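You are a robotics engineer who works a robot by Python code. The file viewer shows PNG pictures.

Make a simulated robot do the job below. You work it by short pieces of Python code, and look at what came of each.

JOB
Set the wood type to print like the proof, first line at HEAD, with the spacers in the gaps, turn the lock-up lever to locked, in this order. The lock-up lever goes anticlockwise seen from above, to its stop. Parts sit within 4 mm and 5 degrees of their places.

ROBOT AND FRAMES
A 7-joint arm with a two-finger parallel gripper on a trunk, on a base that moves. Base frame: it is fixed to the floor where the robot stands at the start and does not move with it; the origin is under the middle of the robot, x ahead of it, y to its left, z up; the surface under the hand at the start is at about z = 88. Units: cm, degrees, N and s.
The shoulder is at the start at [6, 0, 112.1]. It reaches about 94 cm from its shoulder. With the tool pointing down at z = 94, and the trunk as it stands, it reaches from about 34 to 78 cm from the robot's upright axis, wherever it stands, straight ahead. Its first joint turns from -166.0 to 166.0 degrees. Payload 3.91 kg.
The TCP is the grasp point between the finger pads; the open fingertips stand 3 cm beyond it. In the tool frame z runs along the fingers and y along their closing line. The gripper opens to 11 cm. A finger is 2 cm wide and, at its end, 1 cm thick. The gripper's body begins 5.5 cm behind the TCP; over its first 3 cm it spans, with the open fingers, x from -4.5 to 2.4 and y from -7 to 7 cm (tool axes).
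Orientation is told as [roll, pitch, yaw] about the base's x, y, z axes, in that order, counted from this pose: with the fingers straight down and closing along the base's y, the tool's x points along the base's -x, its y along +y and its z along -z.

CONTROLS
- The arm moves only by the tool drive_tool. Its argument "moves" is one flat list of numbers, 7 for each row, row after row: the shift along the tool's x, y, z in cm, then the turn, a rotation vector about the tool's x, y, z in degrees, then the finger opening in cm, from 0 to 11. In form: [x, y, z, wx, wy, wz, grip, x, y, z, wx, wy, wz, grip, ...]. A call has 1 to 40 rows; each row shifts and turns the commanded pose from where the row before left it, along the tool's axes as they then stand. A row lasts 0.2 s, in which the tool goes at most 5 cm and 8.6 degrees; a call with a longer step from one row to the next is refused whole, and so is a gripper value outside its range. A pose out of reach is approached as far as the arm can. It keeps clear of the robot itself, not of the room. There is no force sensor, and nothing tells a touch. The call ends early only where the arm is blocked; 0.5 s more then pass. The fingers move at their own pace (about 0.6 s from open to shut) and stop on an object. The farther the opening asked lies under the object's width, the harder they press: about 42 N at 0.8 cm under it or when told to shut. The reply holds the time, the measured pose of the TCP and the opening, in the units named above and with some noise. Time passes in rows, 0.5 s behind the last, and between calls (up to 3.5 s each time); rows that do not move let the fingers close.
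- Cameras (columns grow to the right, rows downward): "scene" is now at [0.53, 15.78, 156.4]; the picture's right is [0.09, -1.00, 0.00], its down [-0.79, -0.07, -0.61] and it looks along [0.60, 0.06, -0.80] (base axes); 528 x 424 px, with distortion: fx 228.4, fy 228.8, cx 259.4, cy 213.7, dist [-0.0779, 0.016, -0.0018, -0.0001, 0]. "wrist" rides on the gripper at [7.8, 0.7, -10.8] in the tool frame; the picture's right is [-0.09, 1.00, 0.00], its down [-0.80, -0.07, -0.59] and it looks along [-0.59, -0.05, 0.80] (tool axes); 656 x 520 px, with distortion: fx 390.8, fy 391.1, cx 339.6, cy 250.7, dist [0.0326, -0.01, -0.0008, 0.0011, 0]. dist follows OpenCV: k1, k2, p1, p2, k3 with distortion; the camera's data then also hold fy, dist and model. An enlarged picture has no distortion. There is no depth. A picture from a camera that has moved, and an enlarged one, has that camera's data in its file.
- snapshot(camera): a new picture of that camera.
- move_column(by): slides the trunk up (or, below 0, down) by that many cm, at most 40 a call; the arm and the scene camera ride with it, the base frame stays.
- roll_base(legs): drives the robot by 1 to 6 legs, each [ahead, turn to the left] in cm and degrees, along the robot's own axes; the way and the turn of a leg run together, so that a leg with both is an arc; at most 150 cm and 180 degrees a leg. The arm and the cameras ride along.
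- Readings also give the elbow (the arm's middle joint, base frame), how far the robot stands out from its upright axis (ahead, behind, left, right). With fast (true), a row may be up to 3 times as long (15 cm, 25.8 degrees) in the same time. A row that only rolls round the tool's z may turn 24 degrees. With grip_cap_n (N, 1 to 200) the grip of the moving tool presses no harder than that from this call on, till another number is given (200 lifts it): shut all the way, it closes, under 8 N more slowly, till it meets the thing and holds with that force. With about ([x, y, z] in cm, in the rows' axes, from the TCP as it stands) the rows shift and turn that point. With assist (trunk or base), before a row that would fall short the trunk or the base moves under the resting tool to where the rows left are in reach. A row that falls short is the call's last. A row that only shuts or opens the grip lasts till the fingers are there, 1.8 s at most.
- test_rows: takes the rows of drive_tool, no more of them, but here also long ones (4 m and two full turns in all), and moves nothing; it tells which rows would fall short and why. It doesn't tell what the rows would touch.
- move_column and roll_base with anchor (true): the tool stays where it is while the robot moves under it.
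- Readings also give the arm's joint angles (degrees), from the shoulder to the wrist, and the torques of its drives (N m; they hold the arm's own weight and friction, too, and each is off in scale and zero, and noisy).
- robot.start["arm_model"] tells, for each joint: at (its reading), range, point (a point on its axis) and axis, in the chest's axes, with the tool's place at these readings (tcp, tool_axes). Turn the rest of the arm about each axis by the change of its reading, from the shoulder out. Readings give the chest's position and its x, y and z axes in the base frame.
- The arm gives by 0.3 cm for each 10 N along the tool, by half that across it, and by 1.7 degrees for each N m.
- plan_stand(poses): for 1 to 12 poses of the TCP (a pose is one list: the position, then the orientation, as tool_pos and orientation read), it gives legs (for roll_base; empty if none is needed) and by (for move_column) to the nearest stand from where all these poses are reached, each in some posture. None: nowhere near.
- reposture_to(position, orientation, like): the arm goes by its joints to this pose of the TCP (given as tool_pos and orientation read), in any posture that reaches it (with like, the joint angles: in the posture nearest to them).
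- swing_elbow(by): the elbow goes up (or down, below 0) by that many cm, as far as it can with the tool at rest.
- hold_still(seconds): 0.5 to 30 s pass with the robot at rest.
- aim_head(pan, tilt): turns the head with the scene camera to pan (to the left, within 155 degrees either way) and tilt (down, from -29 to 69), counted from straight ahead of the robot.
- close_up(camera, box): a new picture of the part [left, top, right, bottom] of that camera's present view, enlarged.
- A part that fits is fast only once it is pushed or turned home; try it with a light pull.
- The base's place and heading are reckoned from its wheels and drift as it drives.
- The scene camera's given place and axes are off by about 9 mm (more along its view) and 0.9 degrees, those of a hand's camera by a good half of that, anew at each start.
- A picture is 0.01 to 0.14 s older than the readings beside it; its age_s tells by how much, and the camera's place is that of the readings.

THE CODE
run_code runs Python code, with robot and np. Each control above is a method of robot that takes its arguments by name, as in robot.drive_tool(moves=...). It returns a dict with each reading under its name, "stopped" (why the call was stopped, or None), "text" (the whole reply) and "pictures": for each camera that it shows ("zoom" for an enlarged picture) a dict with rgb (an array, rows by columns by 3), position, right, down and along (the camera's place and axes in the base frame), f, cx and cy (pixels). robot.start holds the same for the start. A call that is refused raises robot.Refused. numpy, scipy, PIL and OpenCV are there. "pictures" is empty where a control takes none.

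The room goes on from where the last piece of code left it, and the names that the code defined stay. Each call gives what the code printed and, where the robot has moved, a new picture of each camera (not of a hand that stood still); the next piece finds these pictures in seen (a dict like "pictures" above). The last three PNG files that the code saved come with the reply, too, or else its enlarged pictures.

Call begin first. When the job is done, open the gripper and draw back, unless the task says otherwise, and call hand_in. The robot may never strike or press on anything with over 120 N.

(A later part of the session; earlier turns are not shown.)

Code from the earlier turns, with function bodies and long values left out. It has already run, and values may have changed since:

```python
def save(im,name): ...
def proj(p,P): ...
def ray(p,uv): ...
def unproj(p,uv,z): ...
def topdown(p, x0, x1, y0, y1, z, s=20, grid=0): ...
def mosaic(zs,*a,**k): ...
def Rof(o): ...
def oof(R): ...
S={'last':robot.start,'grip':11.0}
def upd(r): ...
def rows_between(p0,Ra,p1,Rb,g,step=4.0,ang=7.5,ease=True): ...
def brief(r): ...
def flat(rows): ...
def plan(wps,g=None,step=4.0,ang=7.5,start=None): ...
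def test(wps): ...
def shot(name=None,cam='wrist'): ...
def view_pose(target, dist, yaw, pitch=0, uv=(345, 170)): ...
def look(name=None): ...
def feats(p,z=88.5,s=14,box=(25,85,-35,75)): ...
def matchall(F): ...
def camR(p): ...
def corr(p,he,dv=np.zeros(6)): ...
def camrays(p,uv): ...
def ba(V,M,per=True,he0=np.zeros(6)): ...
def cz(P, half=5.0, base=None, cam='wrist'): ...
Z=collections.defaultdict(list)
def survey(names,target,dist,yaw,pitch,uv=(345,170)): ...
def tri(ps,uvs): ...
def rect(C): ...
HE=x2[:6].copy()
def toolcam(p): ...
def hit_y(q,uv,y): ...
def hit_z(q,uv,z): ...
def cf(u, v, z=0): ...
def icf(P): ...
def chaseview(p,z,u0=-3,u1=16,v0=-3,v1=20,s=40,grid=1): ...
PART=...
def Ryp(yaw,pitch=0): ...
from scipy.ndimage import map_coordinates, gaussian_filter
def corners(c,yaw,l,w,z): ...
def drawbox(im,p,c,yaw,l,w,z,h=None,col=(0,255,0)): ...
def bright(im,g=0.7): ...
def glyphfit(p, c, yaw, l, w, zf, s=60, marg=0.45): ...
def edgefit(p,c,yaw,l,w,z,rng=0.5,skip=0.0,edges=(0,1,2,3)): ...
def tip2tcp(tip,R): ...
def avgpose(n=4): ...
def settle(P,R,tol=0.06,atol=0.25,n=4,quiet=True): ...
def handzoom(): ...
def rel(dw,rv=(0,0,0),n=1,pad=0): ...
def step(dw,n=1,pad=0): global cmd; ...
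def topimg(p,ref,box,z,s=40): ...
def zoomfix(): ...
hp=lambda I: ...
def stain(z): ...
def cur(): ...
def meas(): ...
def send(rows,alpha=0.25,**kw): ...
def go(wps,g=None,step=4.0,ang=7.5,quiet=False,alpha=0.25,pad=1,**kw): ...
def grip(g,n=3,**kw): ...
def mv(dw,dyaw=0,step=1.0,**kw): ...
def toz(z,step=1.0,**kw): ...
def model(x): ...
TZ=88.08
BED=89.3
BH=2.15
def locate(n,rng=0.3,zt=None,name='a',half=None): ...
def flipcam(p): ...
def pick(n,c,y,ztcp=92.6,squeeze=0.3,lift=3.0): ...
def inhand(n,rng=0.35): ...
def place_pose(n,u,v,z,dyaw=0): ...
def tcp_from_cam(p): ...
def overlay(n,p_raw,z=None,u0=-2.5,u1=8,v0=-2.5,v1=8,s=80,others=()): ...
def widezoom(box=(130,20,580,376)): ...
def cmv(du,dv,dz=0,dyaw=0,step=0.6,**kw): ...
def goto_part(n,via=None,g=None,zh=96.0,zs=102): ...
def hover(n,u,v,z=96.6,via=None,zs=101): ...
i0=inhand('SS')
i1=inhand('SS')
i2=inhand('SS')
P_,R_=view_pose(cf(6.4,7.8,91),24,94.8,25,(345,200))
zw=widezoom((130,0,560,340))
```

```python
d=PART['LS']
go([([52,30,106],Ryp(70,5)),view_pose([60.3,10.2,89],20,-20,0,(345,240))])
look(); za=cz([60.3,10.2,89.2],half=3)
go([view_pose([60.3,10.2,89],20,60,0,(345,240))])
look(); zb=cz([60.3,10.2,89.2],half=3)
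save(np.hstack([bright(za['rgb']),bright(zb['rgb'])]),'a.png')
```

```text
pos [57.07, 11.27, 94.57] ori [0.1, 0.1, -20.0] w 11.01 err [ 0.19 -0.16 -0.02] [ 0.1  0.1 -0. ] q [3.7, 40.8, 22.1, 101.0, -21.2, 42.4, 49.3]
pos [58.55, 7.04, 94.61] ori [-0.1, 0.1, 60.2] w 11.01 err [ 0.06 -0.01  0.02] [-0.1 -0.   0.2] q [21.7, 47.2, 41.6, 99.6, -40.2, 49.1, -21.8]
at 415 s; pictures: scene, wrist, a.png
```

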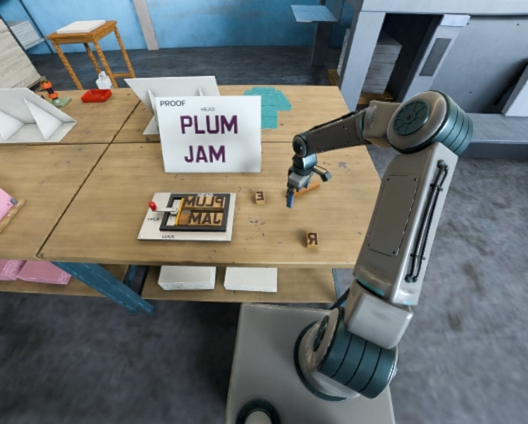

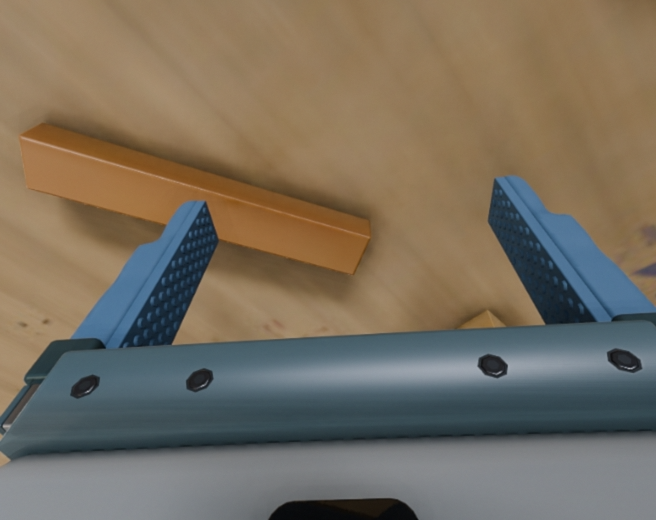

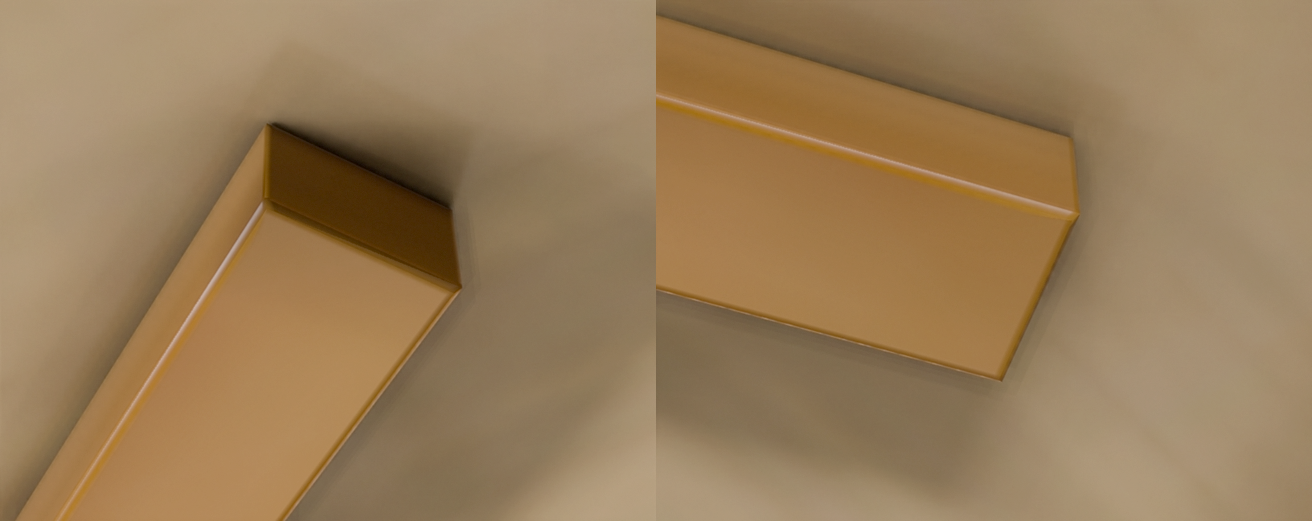

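```python
T1=tri([za,zb],[(265,202),(423,213)]);T2=tri([za,zb],[(462,288),(347,381)]);T3=tri([za,zb],[(270,123),(416,137)])
print(T1,T2,T3,np.linalg.norm(T1[0]-T2[0]))
def vheight(p,foot,top):
    F=unproj(p,foot,TZ)[0]; hs=np.arange(1,3,0.01); e=[np.linalg.norm(proj(p,F+[0,0,h])-top) for h in hs]; return hs[np.argmin(e)].round(2),min(e).round(1),F.round(2)
print(vheight(za,(270,123),(265,202)),vheight(za,(452,208),(462,288)),vheight(zb,(416,137),(423,213)))
print('SS',vheight(Z['SS'][0],(328,87),(327,131)),vheight(Z['SS'][1],(476,188),(484,236)),'P',vheight(Z['P'][0],(216,127),(201,195)),vheight(Z['P'][1],(374,97),(360,147)))
```

```text
(array([58.95922875,  9.98328786, 89.58118251]), np.float64(0.02395390898099775)) (array([60.98881254, 11.51531344, 89.55876836]), np.float64(0.019046406422257835)) (array([58.9710732 , 10.01597676, 87.93635638]), np.float64(0.01763410233447322)) 2.5429933444403705
(np.float64(1.65), np.float64(2.8), array([58.91, 10.06, 88.08])) (np.float64(1.61), np.float64(0.1), array([60.92, 11.54, 88.08])) (np.float64(1.57), np.float64(0.1), array([58.91,  9.93, 88.08]))
SS (np.float64(1.61), np.float64(1.8), array([ 57.43, -24.42,  88.08])) (np.float64(1.63), np.float64(0.2), array([ 57.31, -24.41,  88.08])) P (np.float64(2.03), np.float64(1.6), array([76.42, -0.28, 88.08])) (np.float64(1.97), np.float64(1.9), array([76.52, -0.24, 88.08]))
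at 415 s; pictures: none, as the robot has not moved
```

```python
PART['LS'].update(l=2.5,h=1.6)
p,R=cur()
go([(p+[0,0,7],R),(cf(6.35,1.75,101),Ryp(94.8))],g=0.0,quiet=True)
go([(cf(6.35,1.75,95.2),Ryp(94.8))],step=1.5)
zw=widezoom(); q=corr(zw,HE)
P,R=tcp_from_cam(zw); print('tcp uv',icf(P+3*R[:,2]+0.07*R[:,1]),P[2],S['last']['width'])
save(overlay(None,zw,z=BED+2.1,u0=1,u1=12,v0=-2,v1=7,s=80),'b.png')
```

```text
pos [49.46, 35.8, 95.35] ori [0.2, 0.2, 94.7] w 1.39 err [-0.01  0.2   0.15] [-0.2  0.2 -0.1] q [-8.6, 53.3, 48.0, 91.4, -45.6, 56.7, -23.2]
tcp uv [6.34643019 1.96659171] 95.32273501214398 0.0
at 421 s; pictures: scene, wrist, b.png
```

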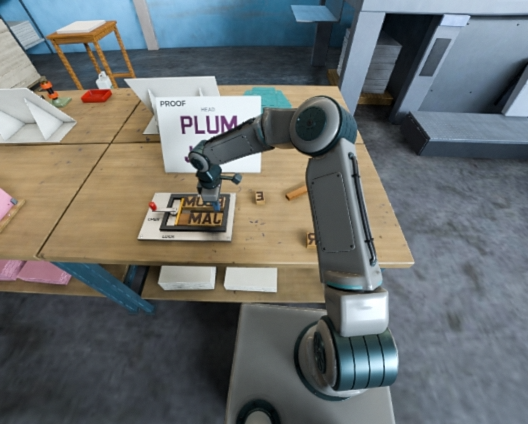

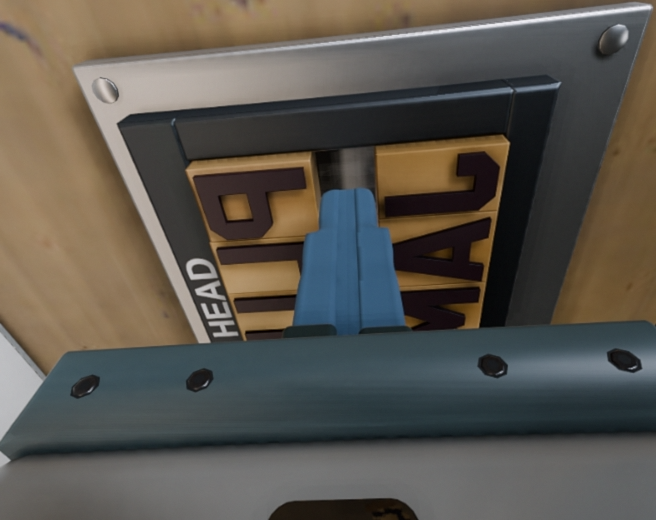

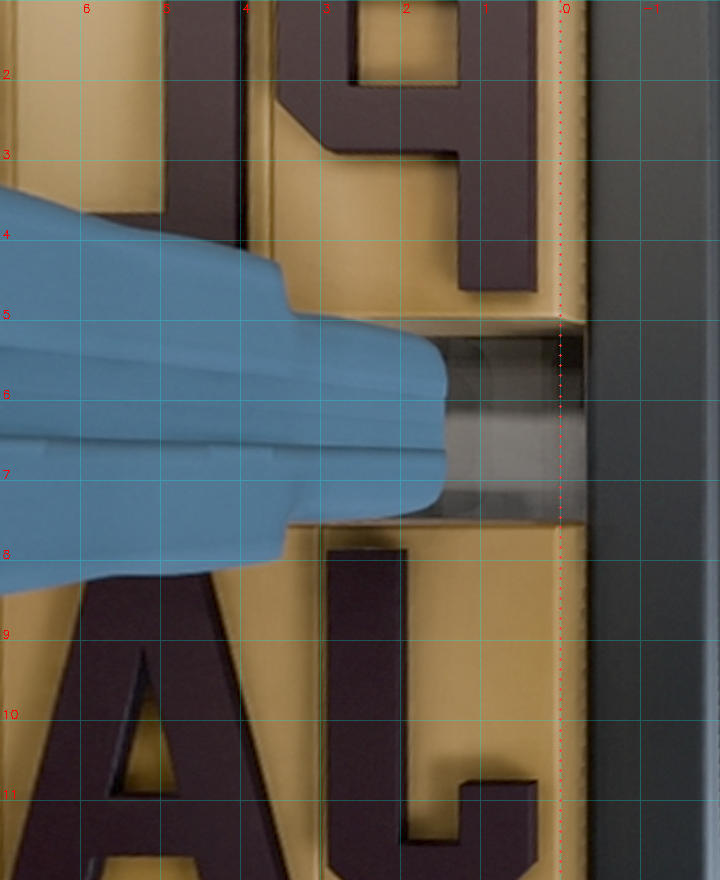

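```python
cmv(-0.1,-0.1,0,alpha=0,quiet=True); toz(93.4,step=0.5,alpha=0)
i0=handzoom()['rgb']
print(grip(0.45,4),grip(0.85,5)); i1=handzoom()['rgb']
print(grip(0.3,6)); i2=handzoom()['rgb']
toz(99,step=1.0)
save(bright(np.hstack([i0,i1,i2])),'a.png')
```

```text
pos [49.61, 35.74, 93.31] ori [-0.3, 0.1, 94.8] w 0.0 err [ 0.04  0.18 -0.09] [-0.  -0.4  0. ] q [-9.3, 54.5, 46.4, 92.0, -47.0, 54.5, -22.3]
0.41 0.69
0.79
pos [49.38, 35.63, 99.04] ori [-0.5, 0.1, 94.7] w 0.17 err [-0.19  0.07  0.04] [-0.  -0.6 -0.1] q [-7.0, 50.1, 50.6, 90.9, -43.5, 60.1, -24.5]
at 430 s; pictures: scene, wrist, a.png
```

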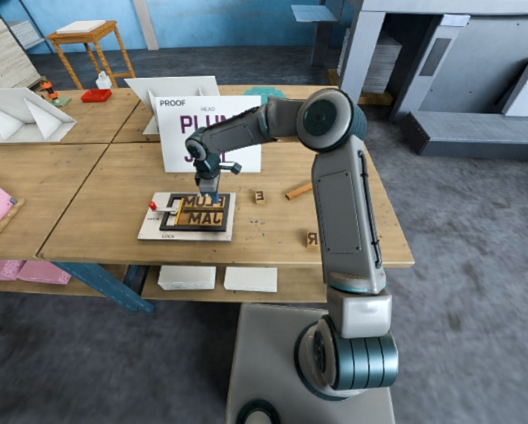

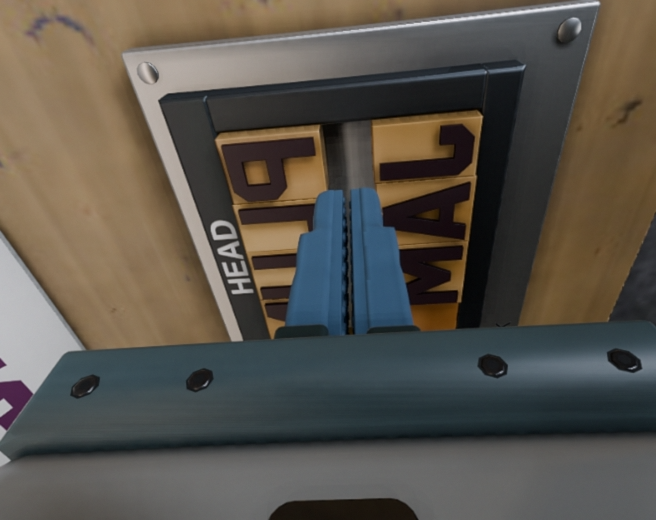

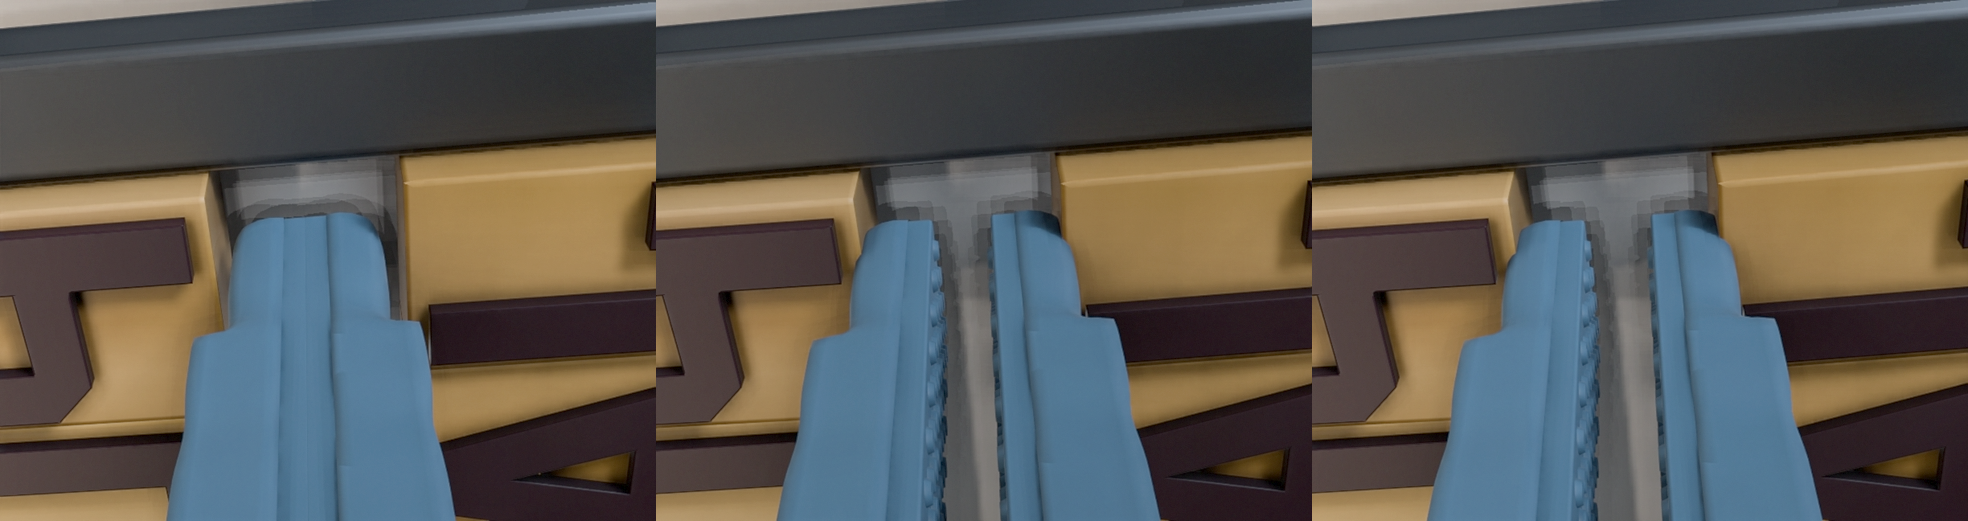

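```python
P_,R_=view_pose(cf(6.4,7.8,91),24,94.8,25,(345,200))
go([(cur()[0]+[0,0,3],None),(P_,R_)],g=11.0)
zw=widezoom((130,0,560,340)); zslot=zw
save(overlay(None,zw,z=BED+2.05,u0=-1,u1=14,v0=-1.5,v1=17.5,s=65),'b.png')
```

```text
pos [49.1, 42.42, 101.71] ori [-0.4, 24.8, 94.5] w 10.95 err [ 0.2  -0.01 -0.14] [ 0.2 -0.3 -0.1] q [-31.7, 59.2, 40.4, 61.1, -47.0, 93.3, -24.4]
at 432 s; pictures: scene, wrist, b.png
```

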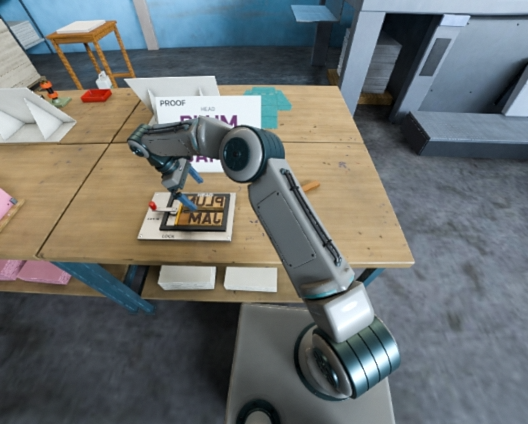

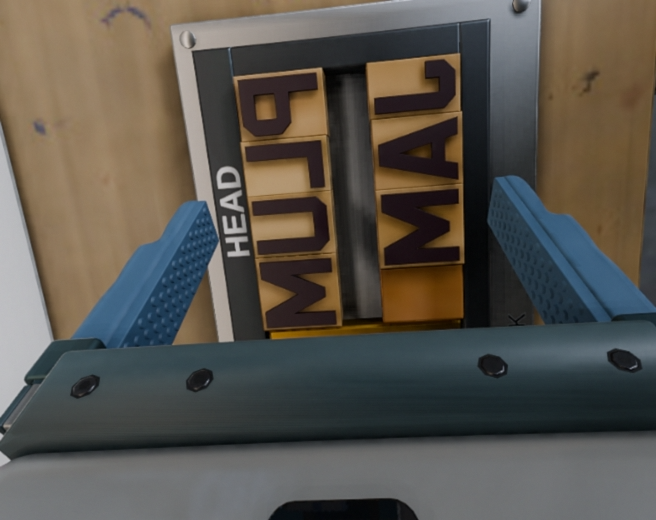

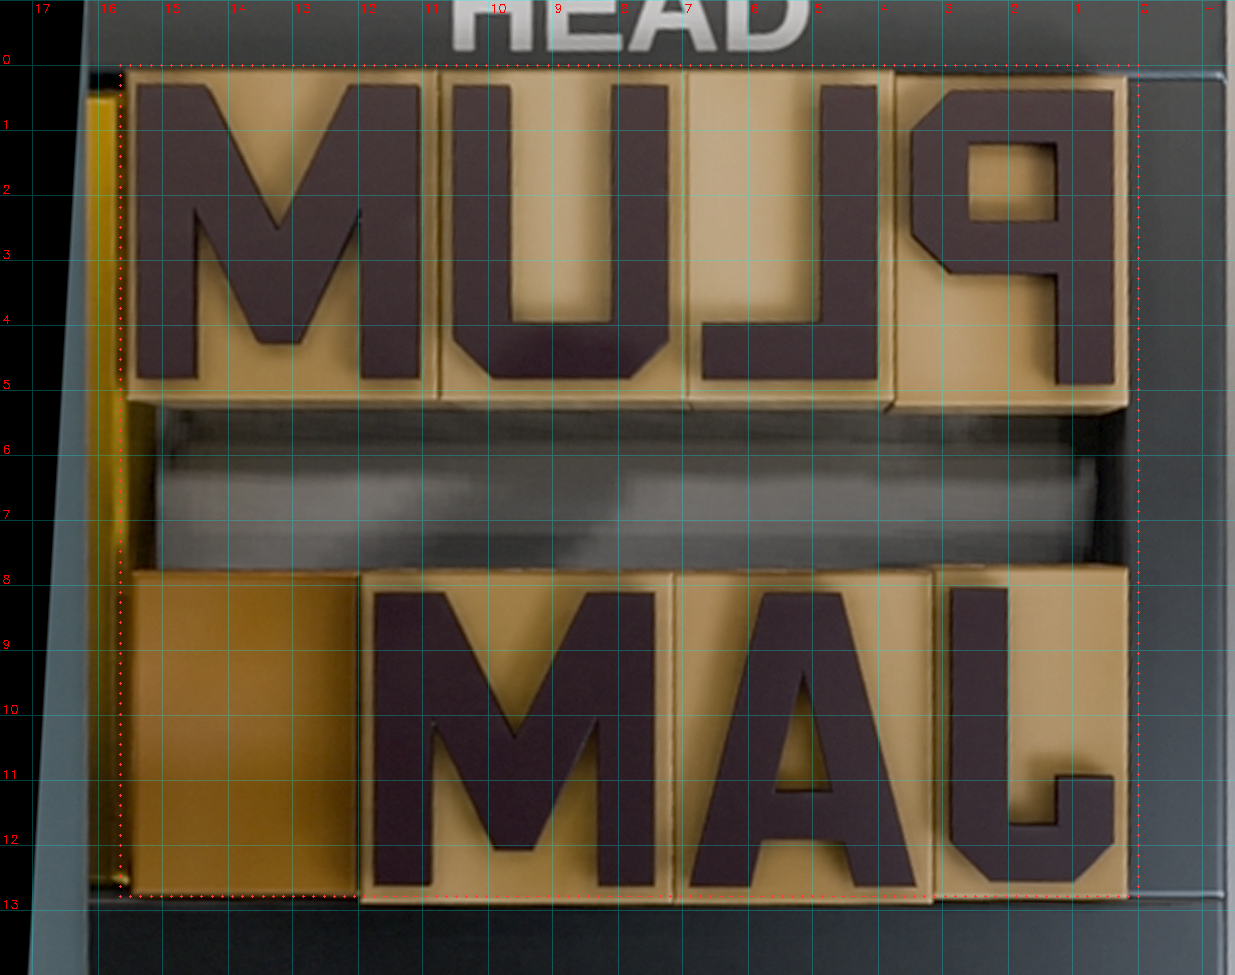

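```python
p,R=cur()
go([(cf(6.3,1.65,101),Ryp(94.8))],g=0.0,quiet=True); print(grip(0.0,10))
go([(cf(6.3,1.65,95.2),Ryp(94.8))],step=1.5)
zw=widezoom(); q=corr(zw,HE)
P,R=tcp_from_cam(zw); print('tcp uv',icf(P+3*R[:,2]+0.07*R[:,1]),P[2],S['last']['width'])
save(overlay(None,zw,z=BED+2.05,u0=1,u1=12,v0=-2,v1=7,s=80),'b.png')
```

```text
2.58
pos [49.75, 35.5, 95.13] ori [-0.1, 0.0, 94.7] w 0.0 err [ 0.22 -0.01 -0.07] [ 0.  -0.1 -0.1] q [-8.6, 53.0, 47.5, 91.4, -45.0, 56.4, -23.9]
tcp uv [6.38358866 1.89992173] 95.24196253408192 0.0
at 438 s; pictures: scene, wrist, b.png
```

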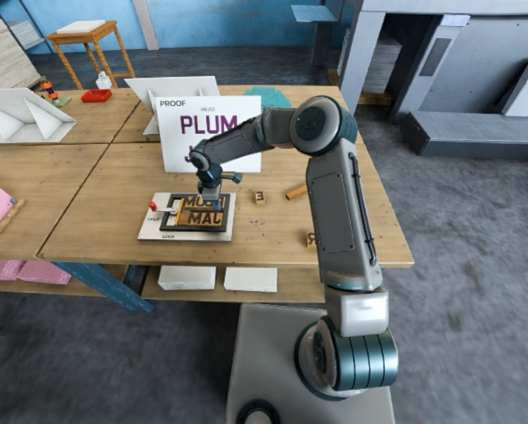

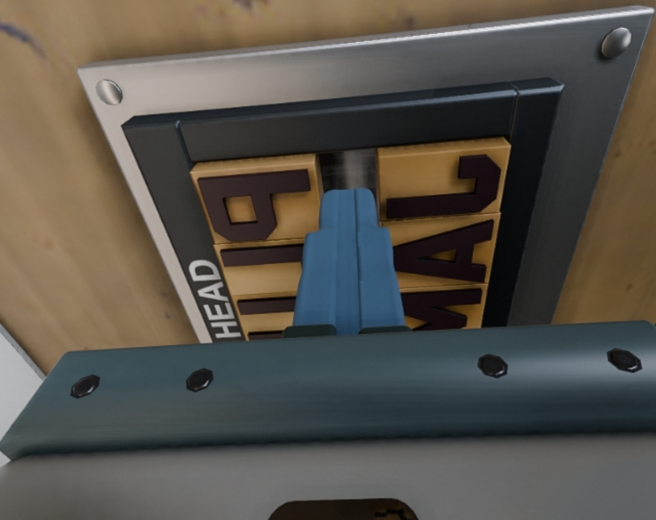

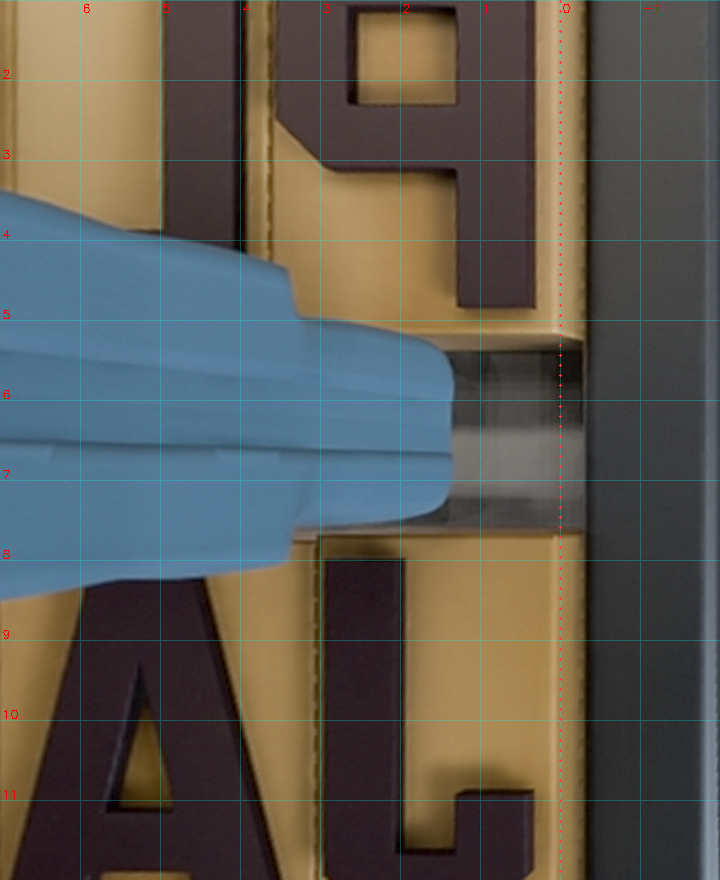

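```python
def slotzoom(): 
    upd(robot.hold_still(seconds=0.5)); return bright(robot.close_up(camera='wrist',box=[150,60,560,290])['pictures']['zoom']['rgb'])
cmv(0,-0.1,0,alpha=0,quiet=True); toz(93.3,step=0.5,alpha=0)
ims=[slotzoom()]
cmv(-0.47,0,0,step=0.15,alpha=0); ims.append(slotzoom())
cmv(0.94,0,0,step=0.15,alpha=0); ims.append(slotzoom())
cmv(-0.47,0,0,step=0.15,alpha=0); ims.append(slotzoom())
toz(99,step=1.0)
save(np.vstack([np.hstack(ims[:2]),np.hstack(ims[2:])]),'a.png')
go([(cur()[0]+[0,0,3],None),(P_,R_)],g=11.0)
zw=widezoom((130,0,560,340)); zslot=zw
save(overlay(None,zw,z=BED+2.05,u0=-1,u1=14,v0=-1.5,v1=17.5,s=65),'b.png')
```

```text
pos [49.55, 35.54, 93.34] ori [-0.1, 0.0, 94.7] w 0.0 err [-0.04  0.13  0.04] [ 0.  -0.1 -0.1] q [-9.3, 54.3, 46.1, 91.9, -46.0, 54.4, -23.1]
pos [50.0, 35.49, 93.35] ori [0.0, 0.0, 94.7] w 0.0 err [-0.06  0.05  0.05] [-0.   0.  -0.1] q [-8.6, 55.4, 47.2, 90.8, -47.0, 55.5, -23.3]
pos [49.19, 35.4, 93.3] ori [0.0, -0.1, 94.8] w 0.0 err [0.07 0.03 0.  ] [0.1 0.  0. ] q [-8.6, 54.4, 47.1, 92.9, -47.1, 54.4, -22.1]
pos [49.66, 35.5, 93.33] ori [0.0, -0.1, 94.8] w 0.0 err [0.07 0.09 0.03] [0.1 0.  0. ] q [-8.7, 54.9, 47.1, 91.8, -47.0, 54.9, -22.7]
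pos [49.61, 35.29, 98.86] ori [0.0, -0.1, 94.8] w 0.0 err [ 0.02 -0.12 -0.14] [0.1 0.  0. ] q [-7.0, 50.1, 50.0, 90.9, -42.8, 59.8, -25.4]
pos [48.8, 42.51, 101.78] ori [0.3, 25.0, 94.7] w 10.99 err [-0.1   0.08 -0.07] [-0.   0.3 -0.2] q [-32.1, 59.3, 39.9, 60.9, -46.2, 93.6, -24.7]
at 450 s; pictures: scene, wrist, a.png, b.png
```

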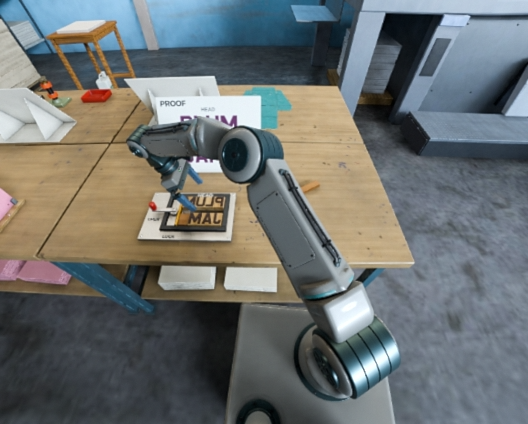

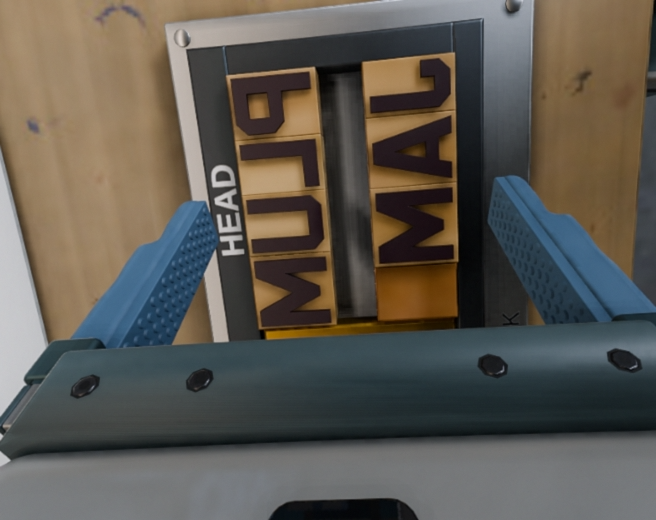

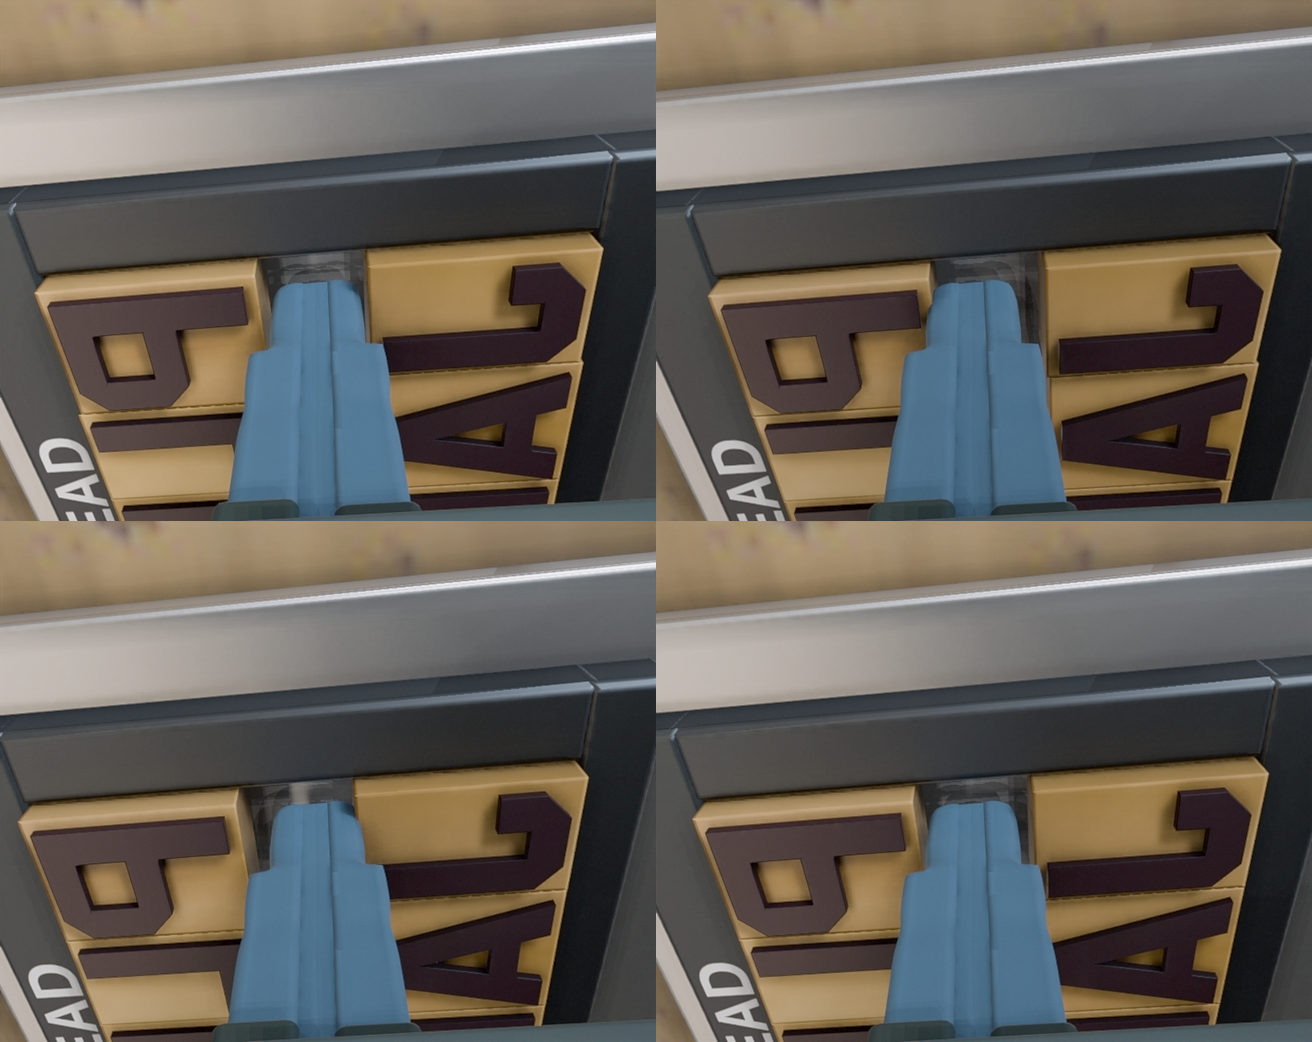

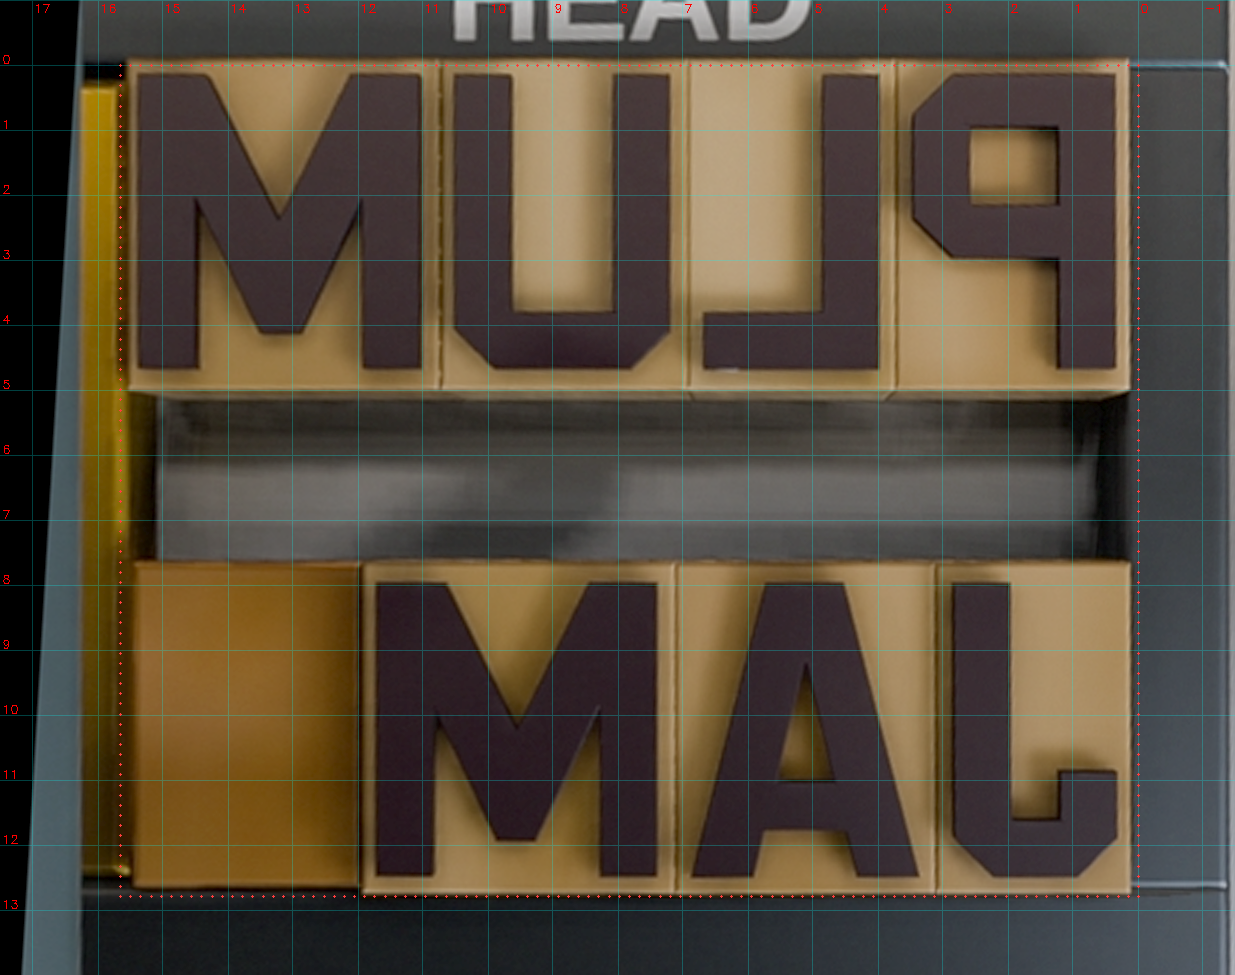

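```python
d=PART['LS']; d.update(c=[64.43,4.66],yaw=36.5,l=2.5,w=15.15,h=1.6)
R=Ryp(126.5); ax=np.array([np.cos(np.radians(126.5)),np.sin(np.radians(126.5))])
go([([52,30,106],Ryp(100,5)),([*(np.array(d['c'])-2.5*ax),102],R)],g=4.0)
c,y,im0=locate('LS',rng=0.4,half=8.5)
```

```text
pos [66.42, 2.78, 102.34] ori [0.1, -0.1, 126.7] w 4.22 err [0.5  0.13 0.34] [0.  0.1 0.2] q [28.1, 55.4, 56.2, 78.3, -46.5, 70.7, -95.2]
LS was [64.43  4.66] 36.5 now [64.34  4.67] 36.25
at 454 s; pictures: scene, wrist, a.png
```

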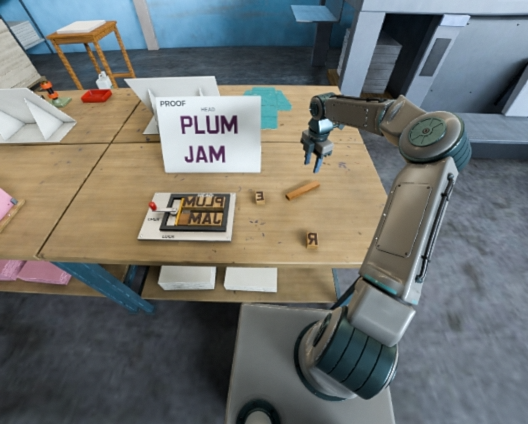

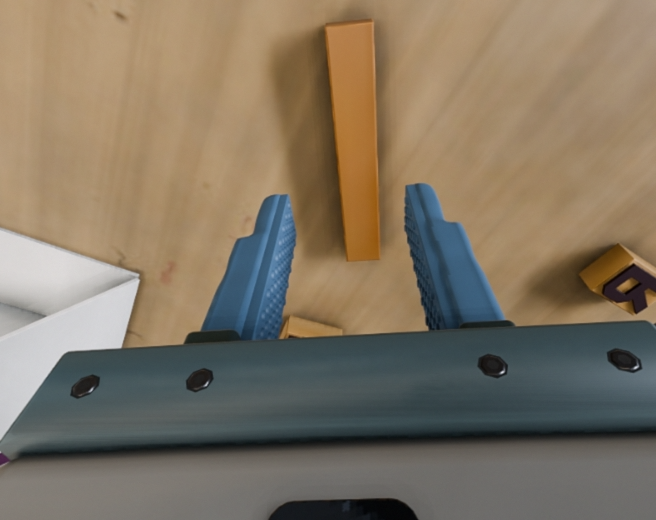

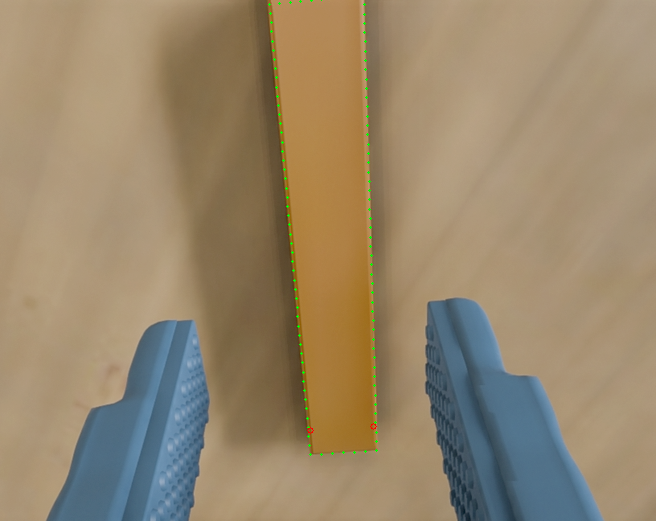

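```python
zl=corr(dict(robot.close_up(camera='wrist',box=[180,5,520,275])['pictures']['zoom']),HE)
c,y=edgefit(zl,c,y,2.5,15.15,TZ+1.6,rng=0.25); print(c,y)
i0=drawbox(bright(zl['rgb']),zl,c,y,2.5,15.15,TZ+1.6,1.6)
ax=np.array([np.cos(np.radians(y+90)),np.sin(np.radians(y+90))])
g=c-0.8*ax
go([([*g,96],Ryp(y+90))],step=2); go([([*g,95],Ryp(y+90))],step=2)
pick('LS',g,y,ztcp=92.18,squeeze=0.35,lift=2.0)
zh=dict(robot.close_up(camera='wrist',box=[130,0,560,340])['pictures']['zoom'])
save(np.hstack([i0,bright(zh['rgb'])]),'a.png')
```

```text
[64.33591895  4.65301746] 36.25
pos [64.75, 4.12, 95.99] ori [0.1, 0.1, 126.2] w 4.0 err [-0.06  0.11 -0.01] [-0.1  0.  -0.1] q [27.5, 58.2, 53.8, 84.6, -50.3, 63.3, -89.6]
pos [64.76, 4.26, 95.0] ori [0.1, 0.0, 126.2] w 4.0 err [-0.05  0.25  0.  ] [-0.1  0.1 -0. ] q [27.1, 59.0, 53.0, 84.7, -50.7, 62.4, -89.3]
pos [64.94, 3.85, 92.09] ori [0.2, 0.0, 126.2] w 4.0 err [ 0.13 -0.16 -0.09] [-0.1  0.2 -0. ] q [26.5, 61.2, 51.2, 84.6, -52.2, 60.0, -89.0]
grip 3.02 2.62 2.48
held 2.48
at 462 s; pictures: scene, wrist, a.png
```

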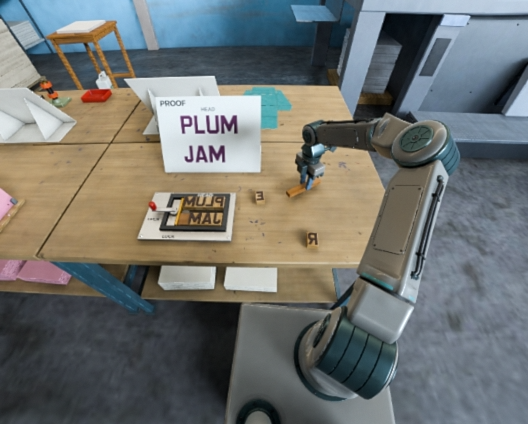

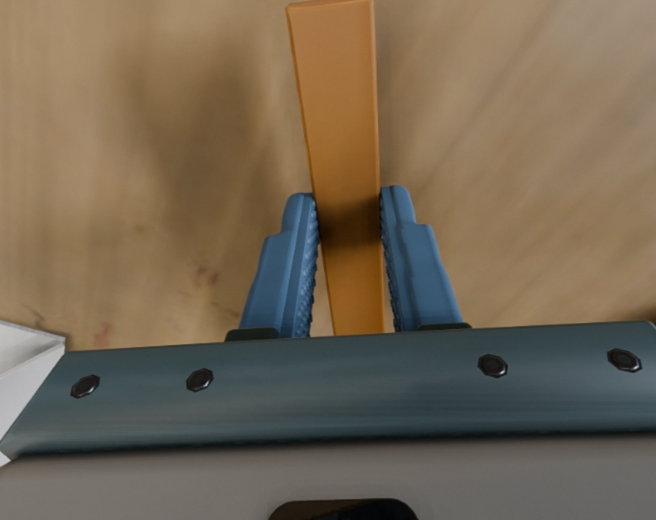

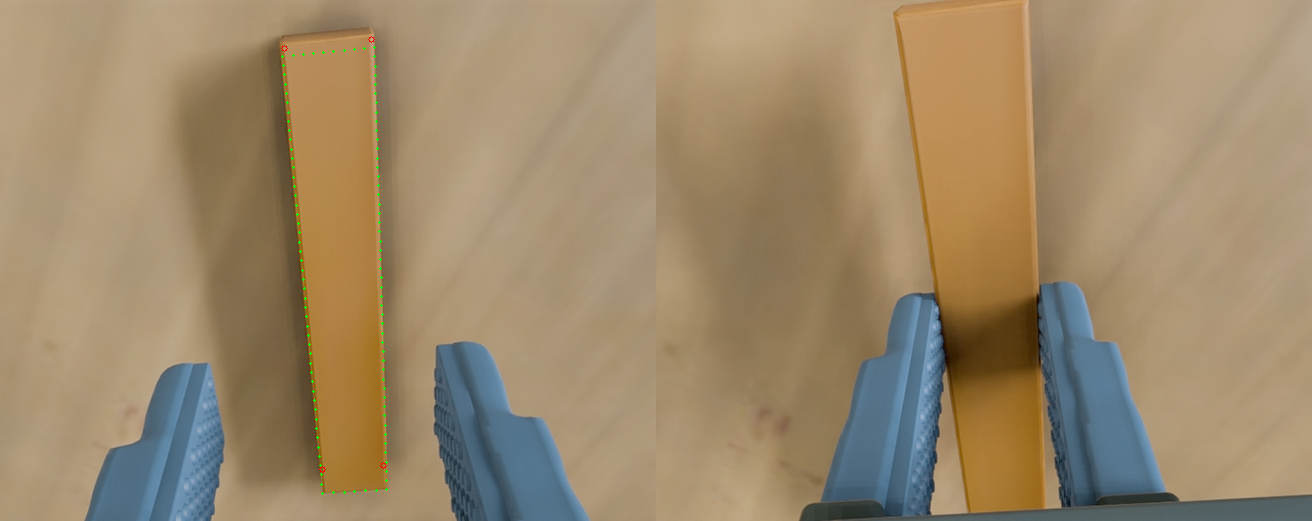

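```python
def lineprof(p,A,B,n,rng=0.25,N=60):
    # colour-gradient profile across the line A-B along direction n
    im=np.log(gaussian_filter(p['rgb'].astype(float),(0.8,0.8,0))+12)
    offs=np.arange(-rng,rng+1e-6,0.005); t=np.linspace(0,1,N)
    P=np.array(A,float)+(np.array(B,float)-np.array(A,float))*t[:,None,None]+np.array(n,float)*offs[None,:,None]
    uv=proj(p,P); val=np.stack([map_coordinates(im[...,k],[uv[...,1],uv[...,0]],order=1,mode='nearest') for k in range(3)],-1).mean(0)
    g=np.linalg.norm(np.gradient(val,axis=0),axis=-1); return offs,g,val
def edge(p,A,B,n,rng=0.25):
    o,g,_=lineprof(p,A,B,n,rng); return o[gaussian_filter(g,2).argmax()]
d=PART['LS']; q=flipcam(zh); zt=d['ztop']
for x0,x1 in [(-6.3,-4.5),(-4,-2),(2.5,5)]:
    a=1.35+edge(q,(x0,1.35,zt),(x1,1.35,zt),(0,1,0)); b=-1.2+edge(q,(x0,-1.2,zt),(x1,-1.2,zt),(0,1,0)); print(x0,x1,'edges',round(a,3),round(b,3),'mid',round((a+b)/2,3),'w',round(a-b,3))
save(np.hstack([bright(topdown(q,-8,7,-3,3,zt,s=70,grid=1)),bright(topdown(zl,55,70,-4,12,TZ+1.6,s=70,grid=1))]),'a.png')
print(unproj(zl,[(283,41),(374,34),(387,489),(324,492)],TZ+1.6).round(2))
d['hc']=np.array([0.8,0.08]); d['hy']=-90; d['w']=15.3; d['l']=2.54
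hover('LS',6.39,7.85,z=96.3)
```

```text
-6.3 -4.5 edges 1.335 -1.21 mid 0.063 w 2.545
-4 -2 edges 1.34 -1.195 mid 0.073 w 2.535
2.5 5 edges 1.29 -1.175 mid 0.058 w 2.465
[[69.99 -1.03 89.68]
 [67.99 -2.45 89.68]
 [58.84 10.01 89.68]
 [60.84 11.42 89.68]]
pos [48.84, 40.73, 96.3] ori [0.0, -0.2, 95.0] w 2.48 err [-0.22 -0.16  0.  ] [0.2 0.  0.2] q [-15.6, 54.7, 46.3, 84.0, -42.9, 59.8, -23.2]
at 467 s; pictures: scene, wrist, a.png
```

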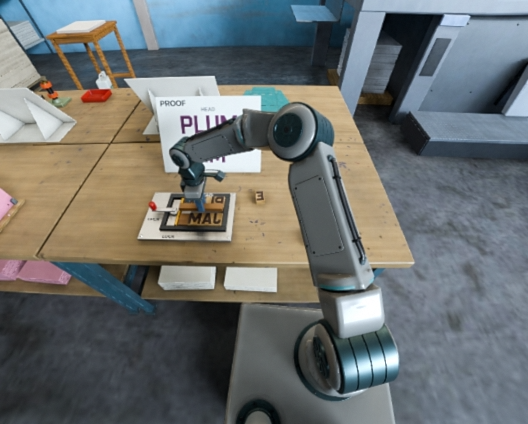

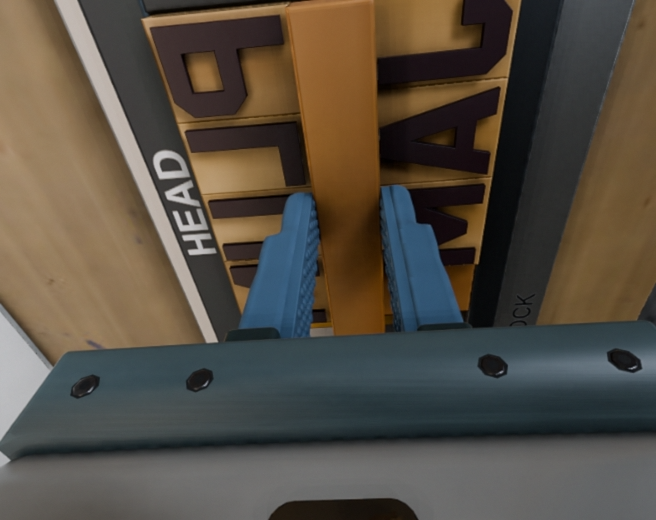

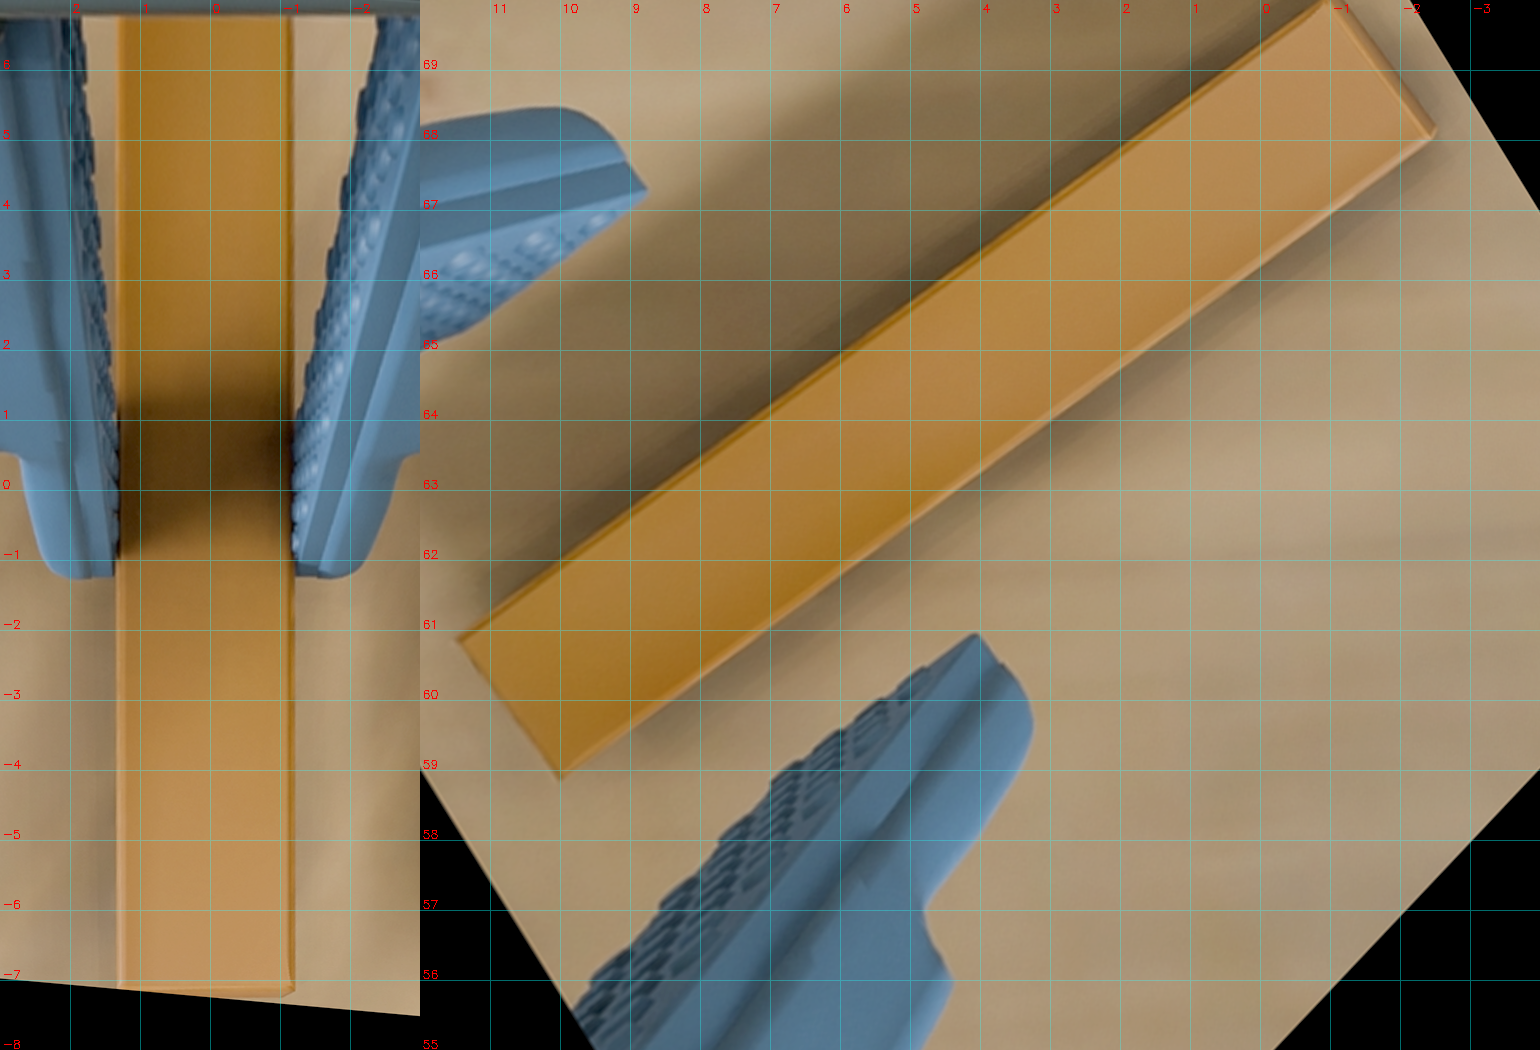

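```python
def lszooms():
    upd(robot.hold_still(seconds=0.5))
    a=dict(robot.close_up(camera='wrist',box=[240,0,440,158])['pictures']['zoom'])
    b=dict(robot.close_up(camera='wrist',box=[270,215,430,342])['pictures']['zoom'])
    return a,b
za,zb=lszooms()
qa,qb=flipcam(za),flipcam(zb)
save(np.hstack([bright(topdown(qa,-7.5,-2.5,-3,3,zt,s=120,grid=0.5)),bright(topdown(qb,1.5,6.5,-3,3,zt,s=120,grid=0.5))]),'a.png')
import matplotlib; matplotlib.use('Agg'); import matplotlib.pyplot as plt
fig,axs=plt.subplots(2,1,figsize=(12,7))
for q,x0,x1 in [(qa,-6.9,-6.0),(qa,-4,-3),(qb,3,4),(qb,5.5,6.5)]:
    for k,yy in enumerate([1.3,-1.2]):
        o,g,val=lineprof(q,(x0,yy,zt),(x1,yy,zt),(0,1,0)); axs[k].plot(o+yy,val[:,2],label=str(x0))
axs[0].legend();axs[0].grid();axs[1].grid(); fig.savefig('c.png',dpi=80); plt.close(fig)
zw=widezoom((130,0,560,340)); save(overlay(None,zw,z=BED+2.3,u0=-1,u1=14,v0=-1,v1=17.5,s=65),'b.png')
```

```text
Traceback (most recent call last):
  File "code69", line 10, in <module>
    import matplotlib; matplotlib.use('Agg'); import matplotlib.pyplot as plt
    ^^^^^^^^^^^^^^^^^
ModuleNotFoundError: No module named 'matplotlib'
at 468 s; pictures: scene, wrist, a.png
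```

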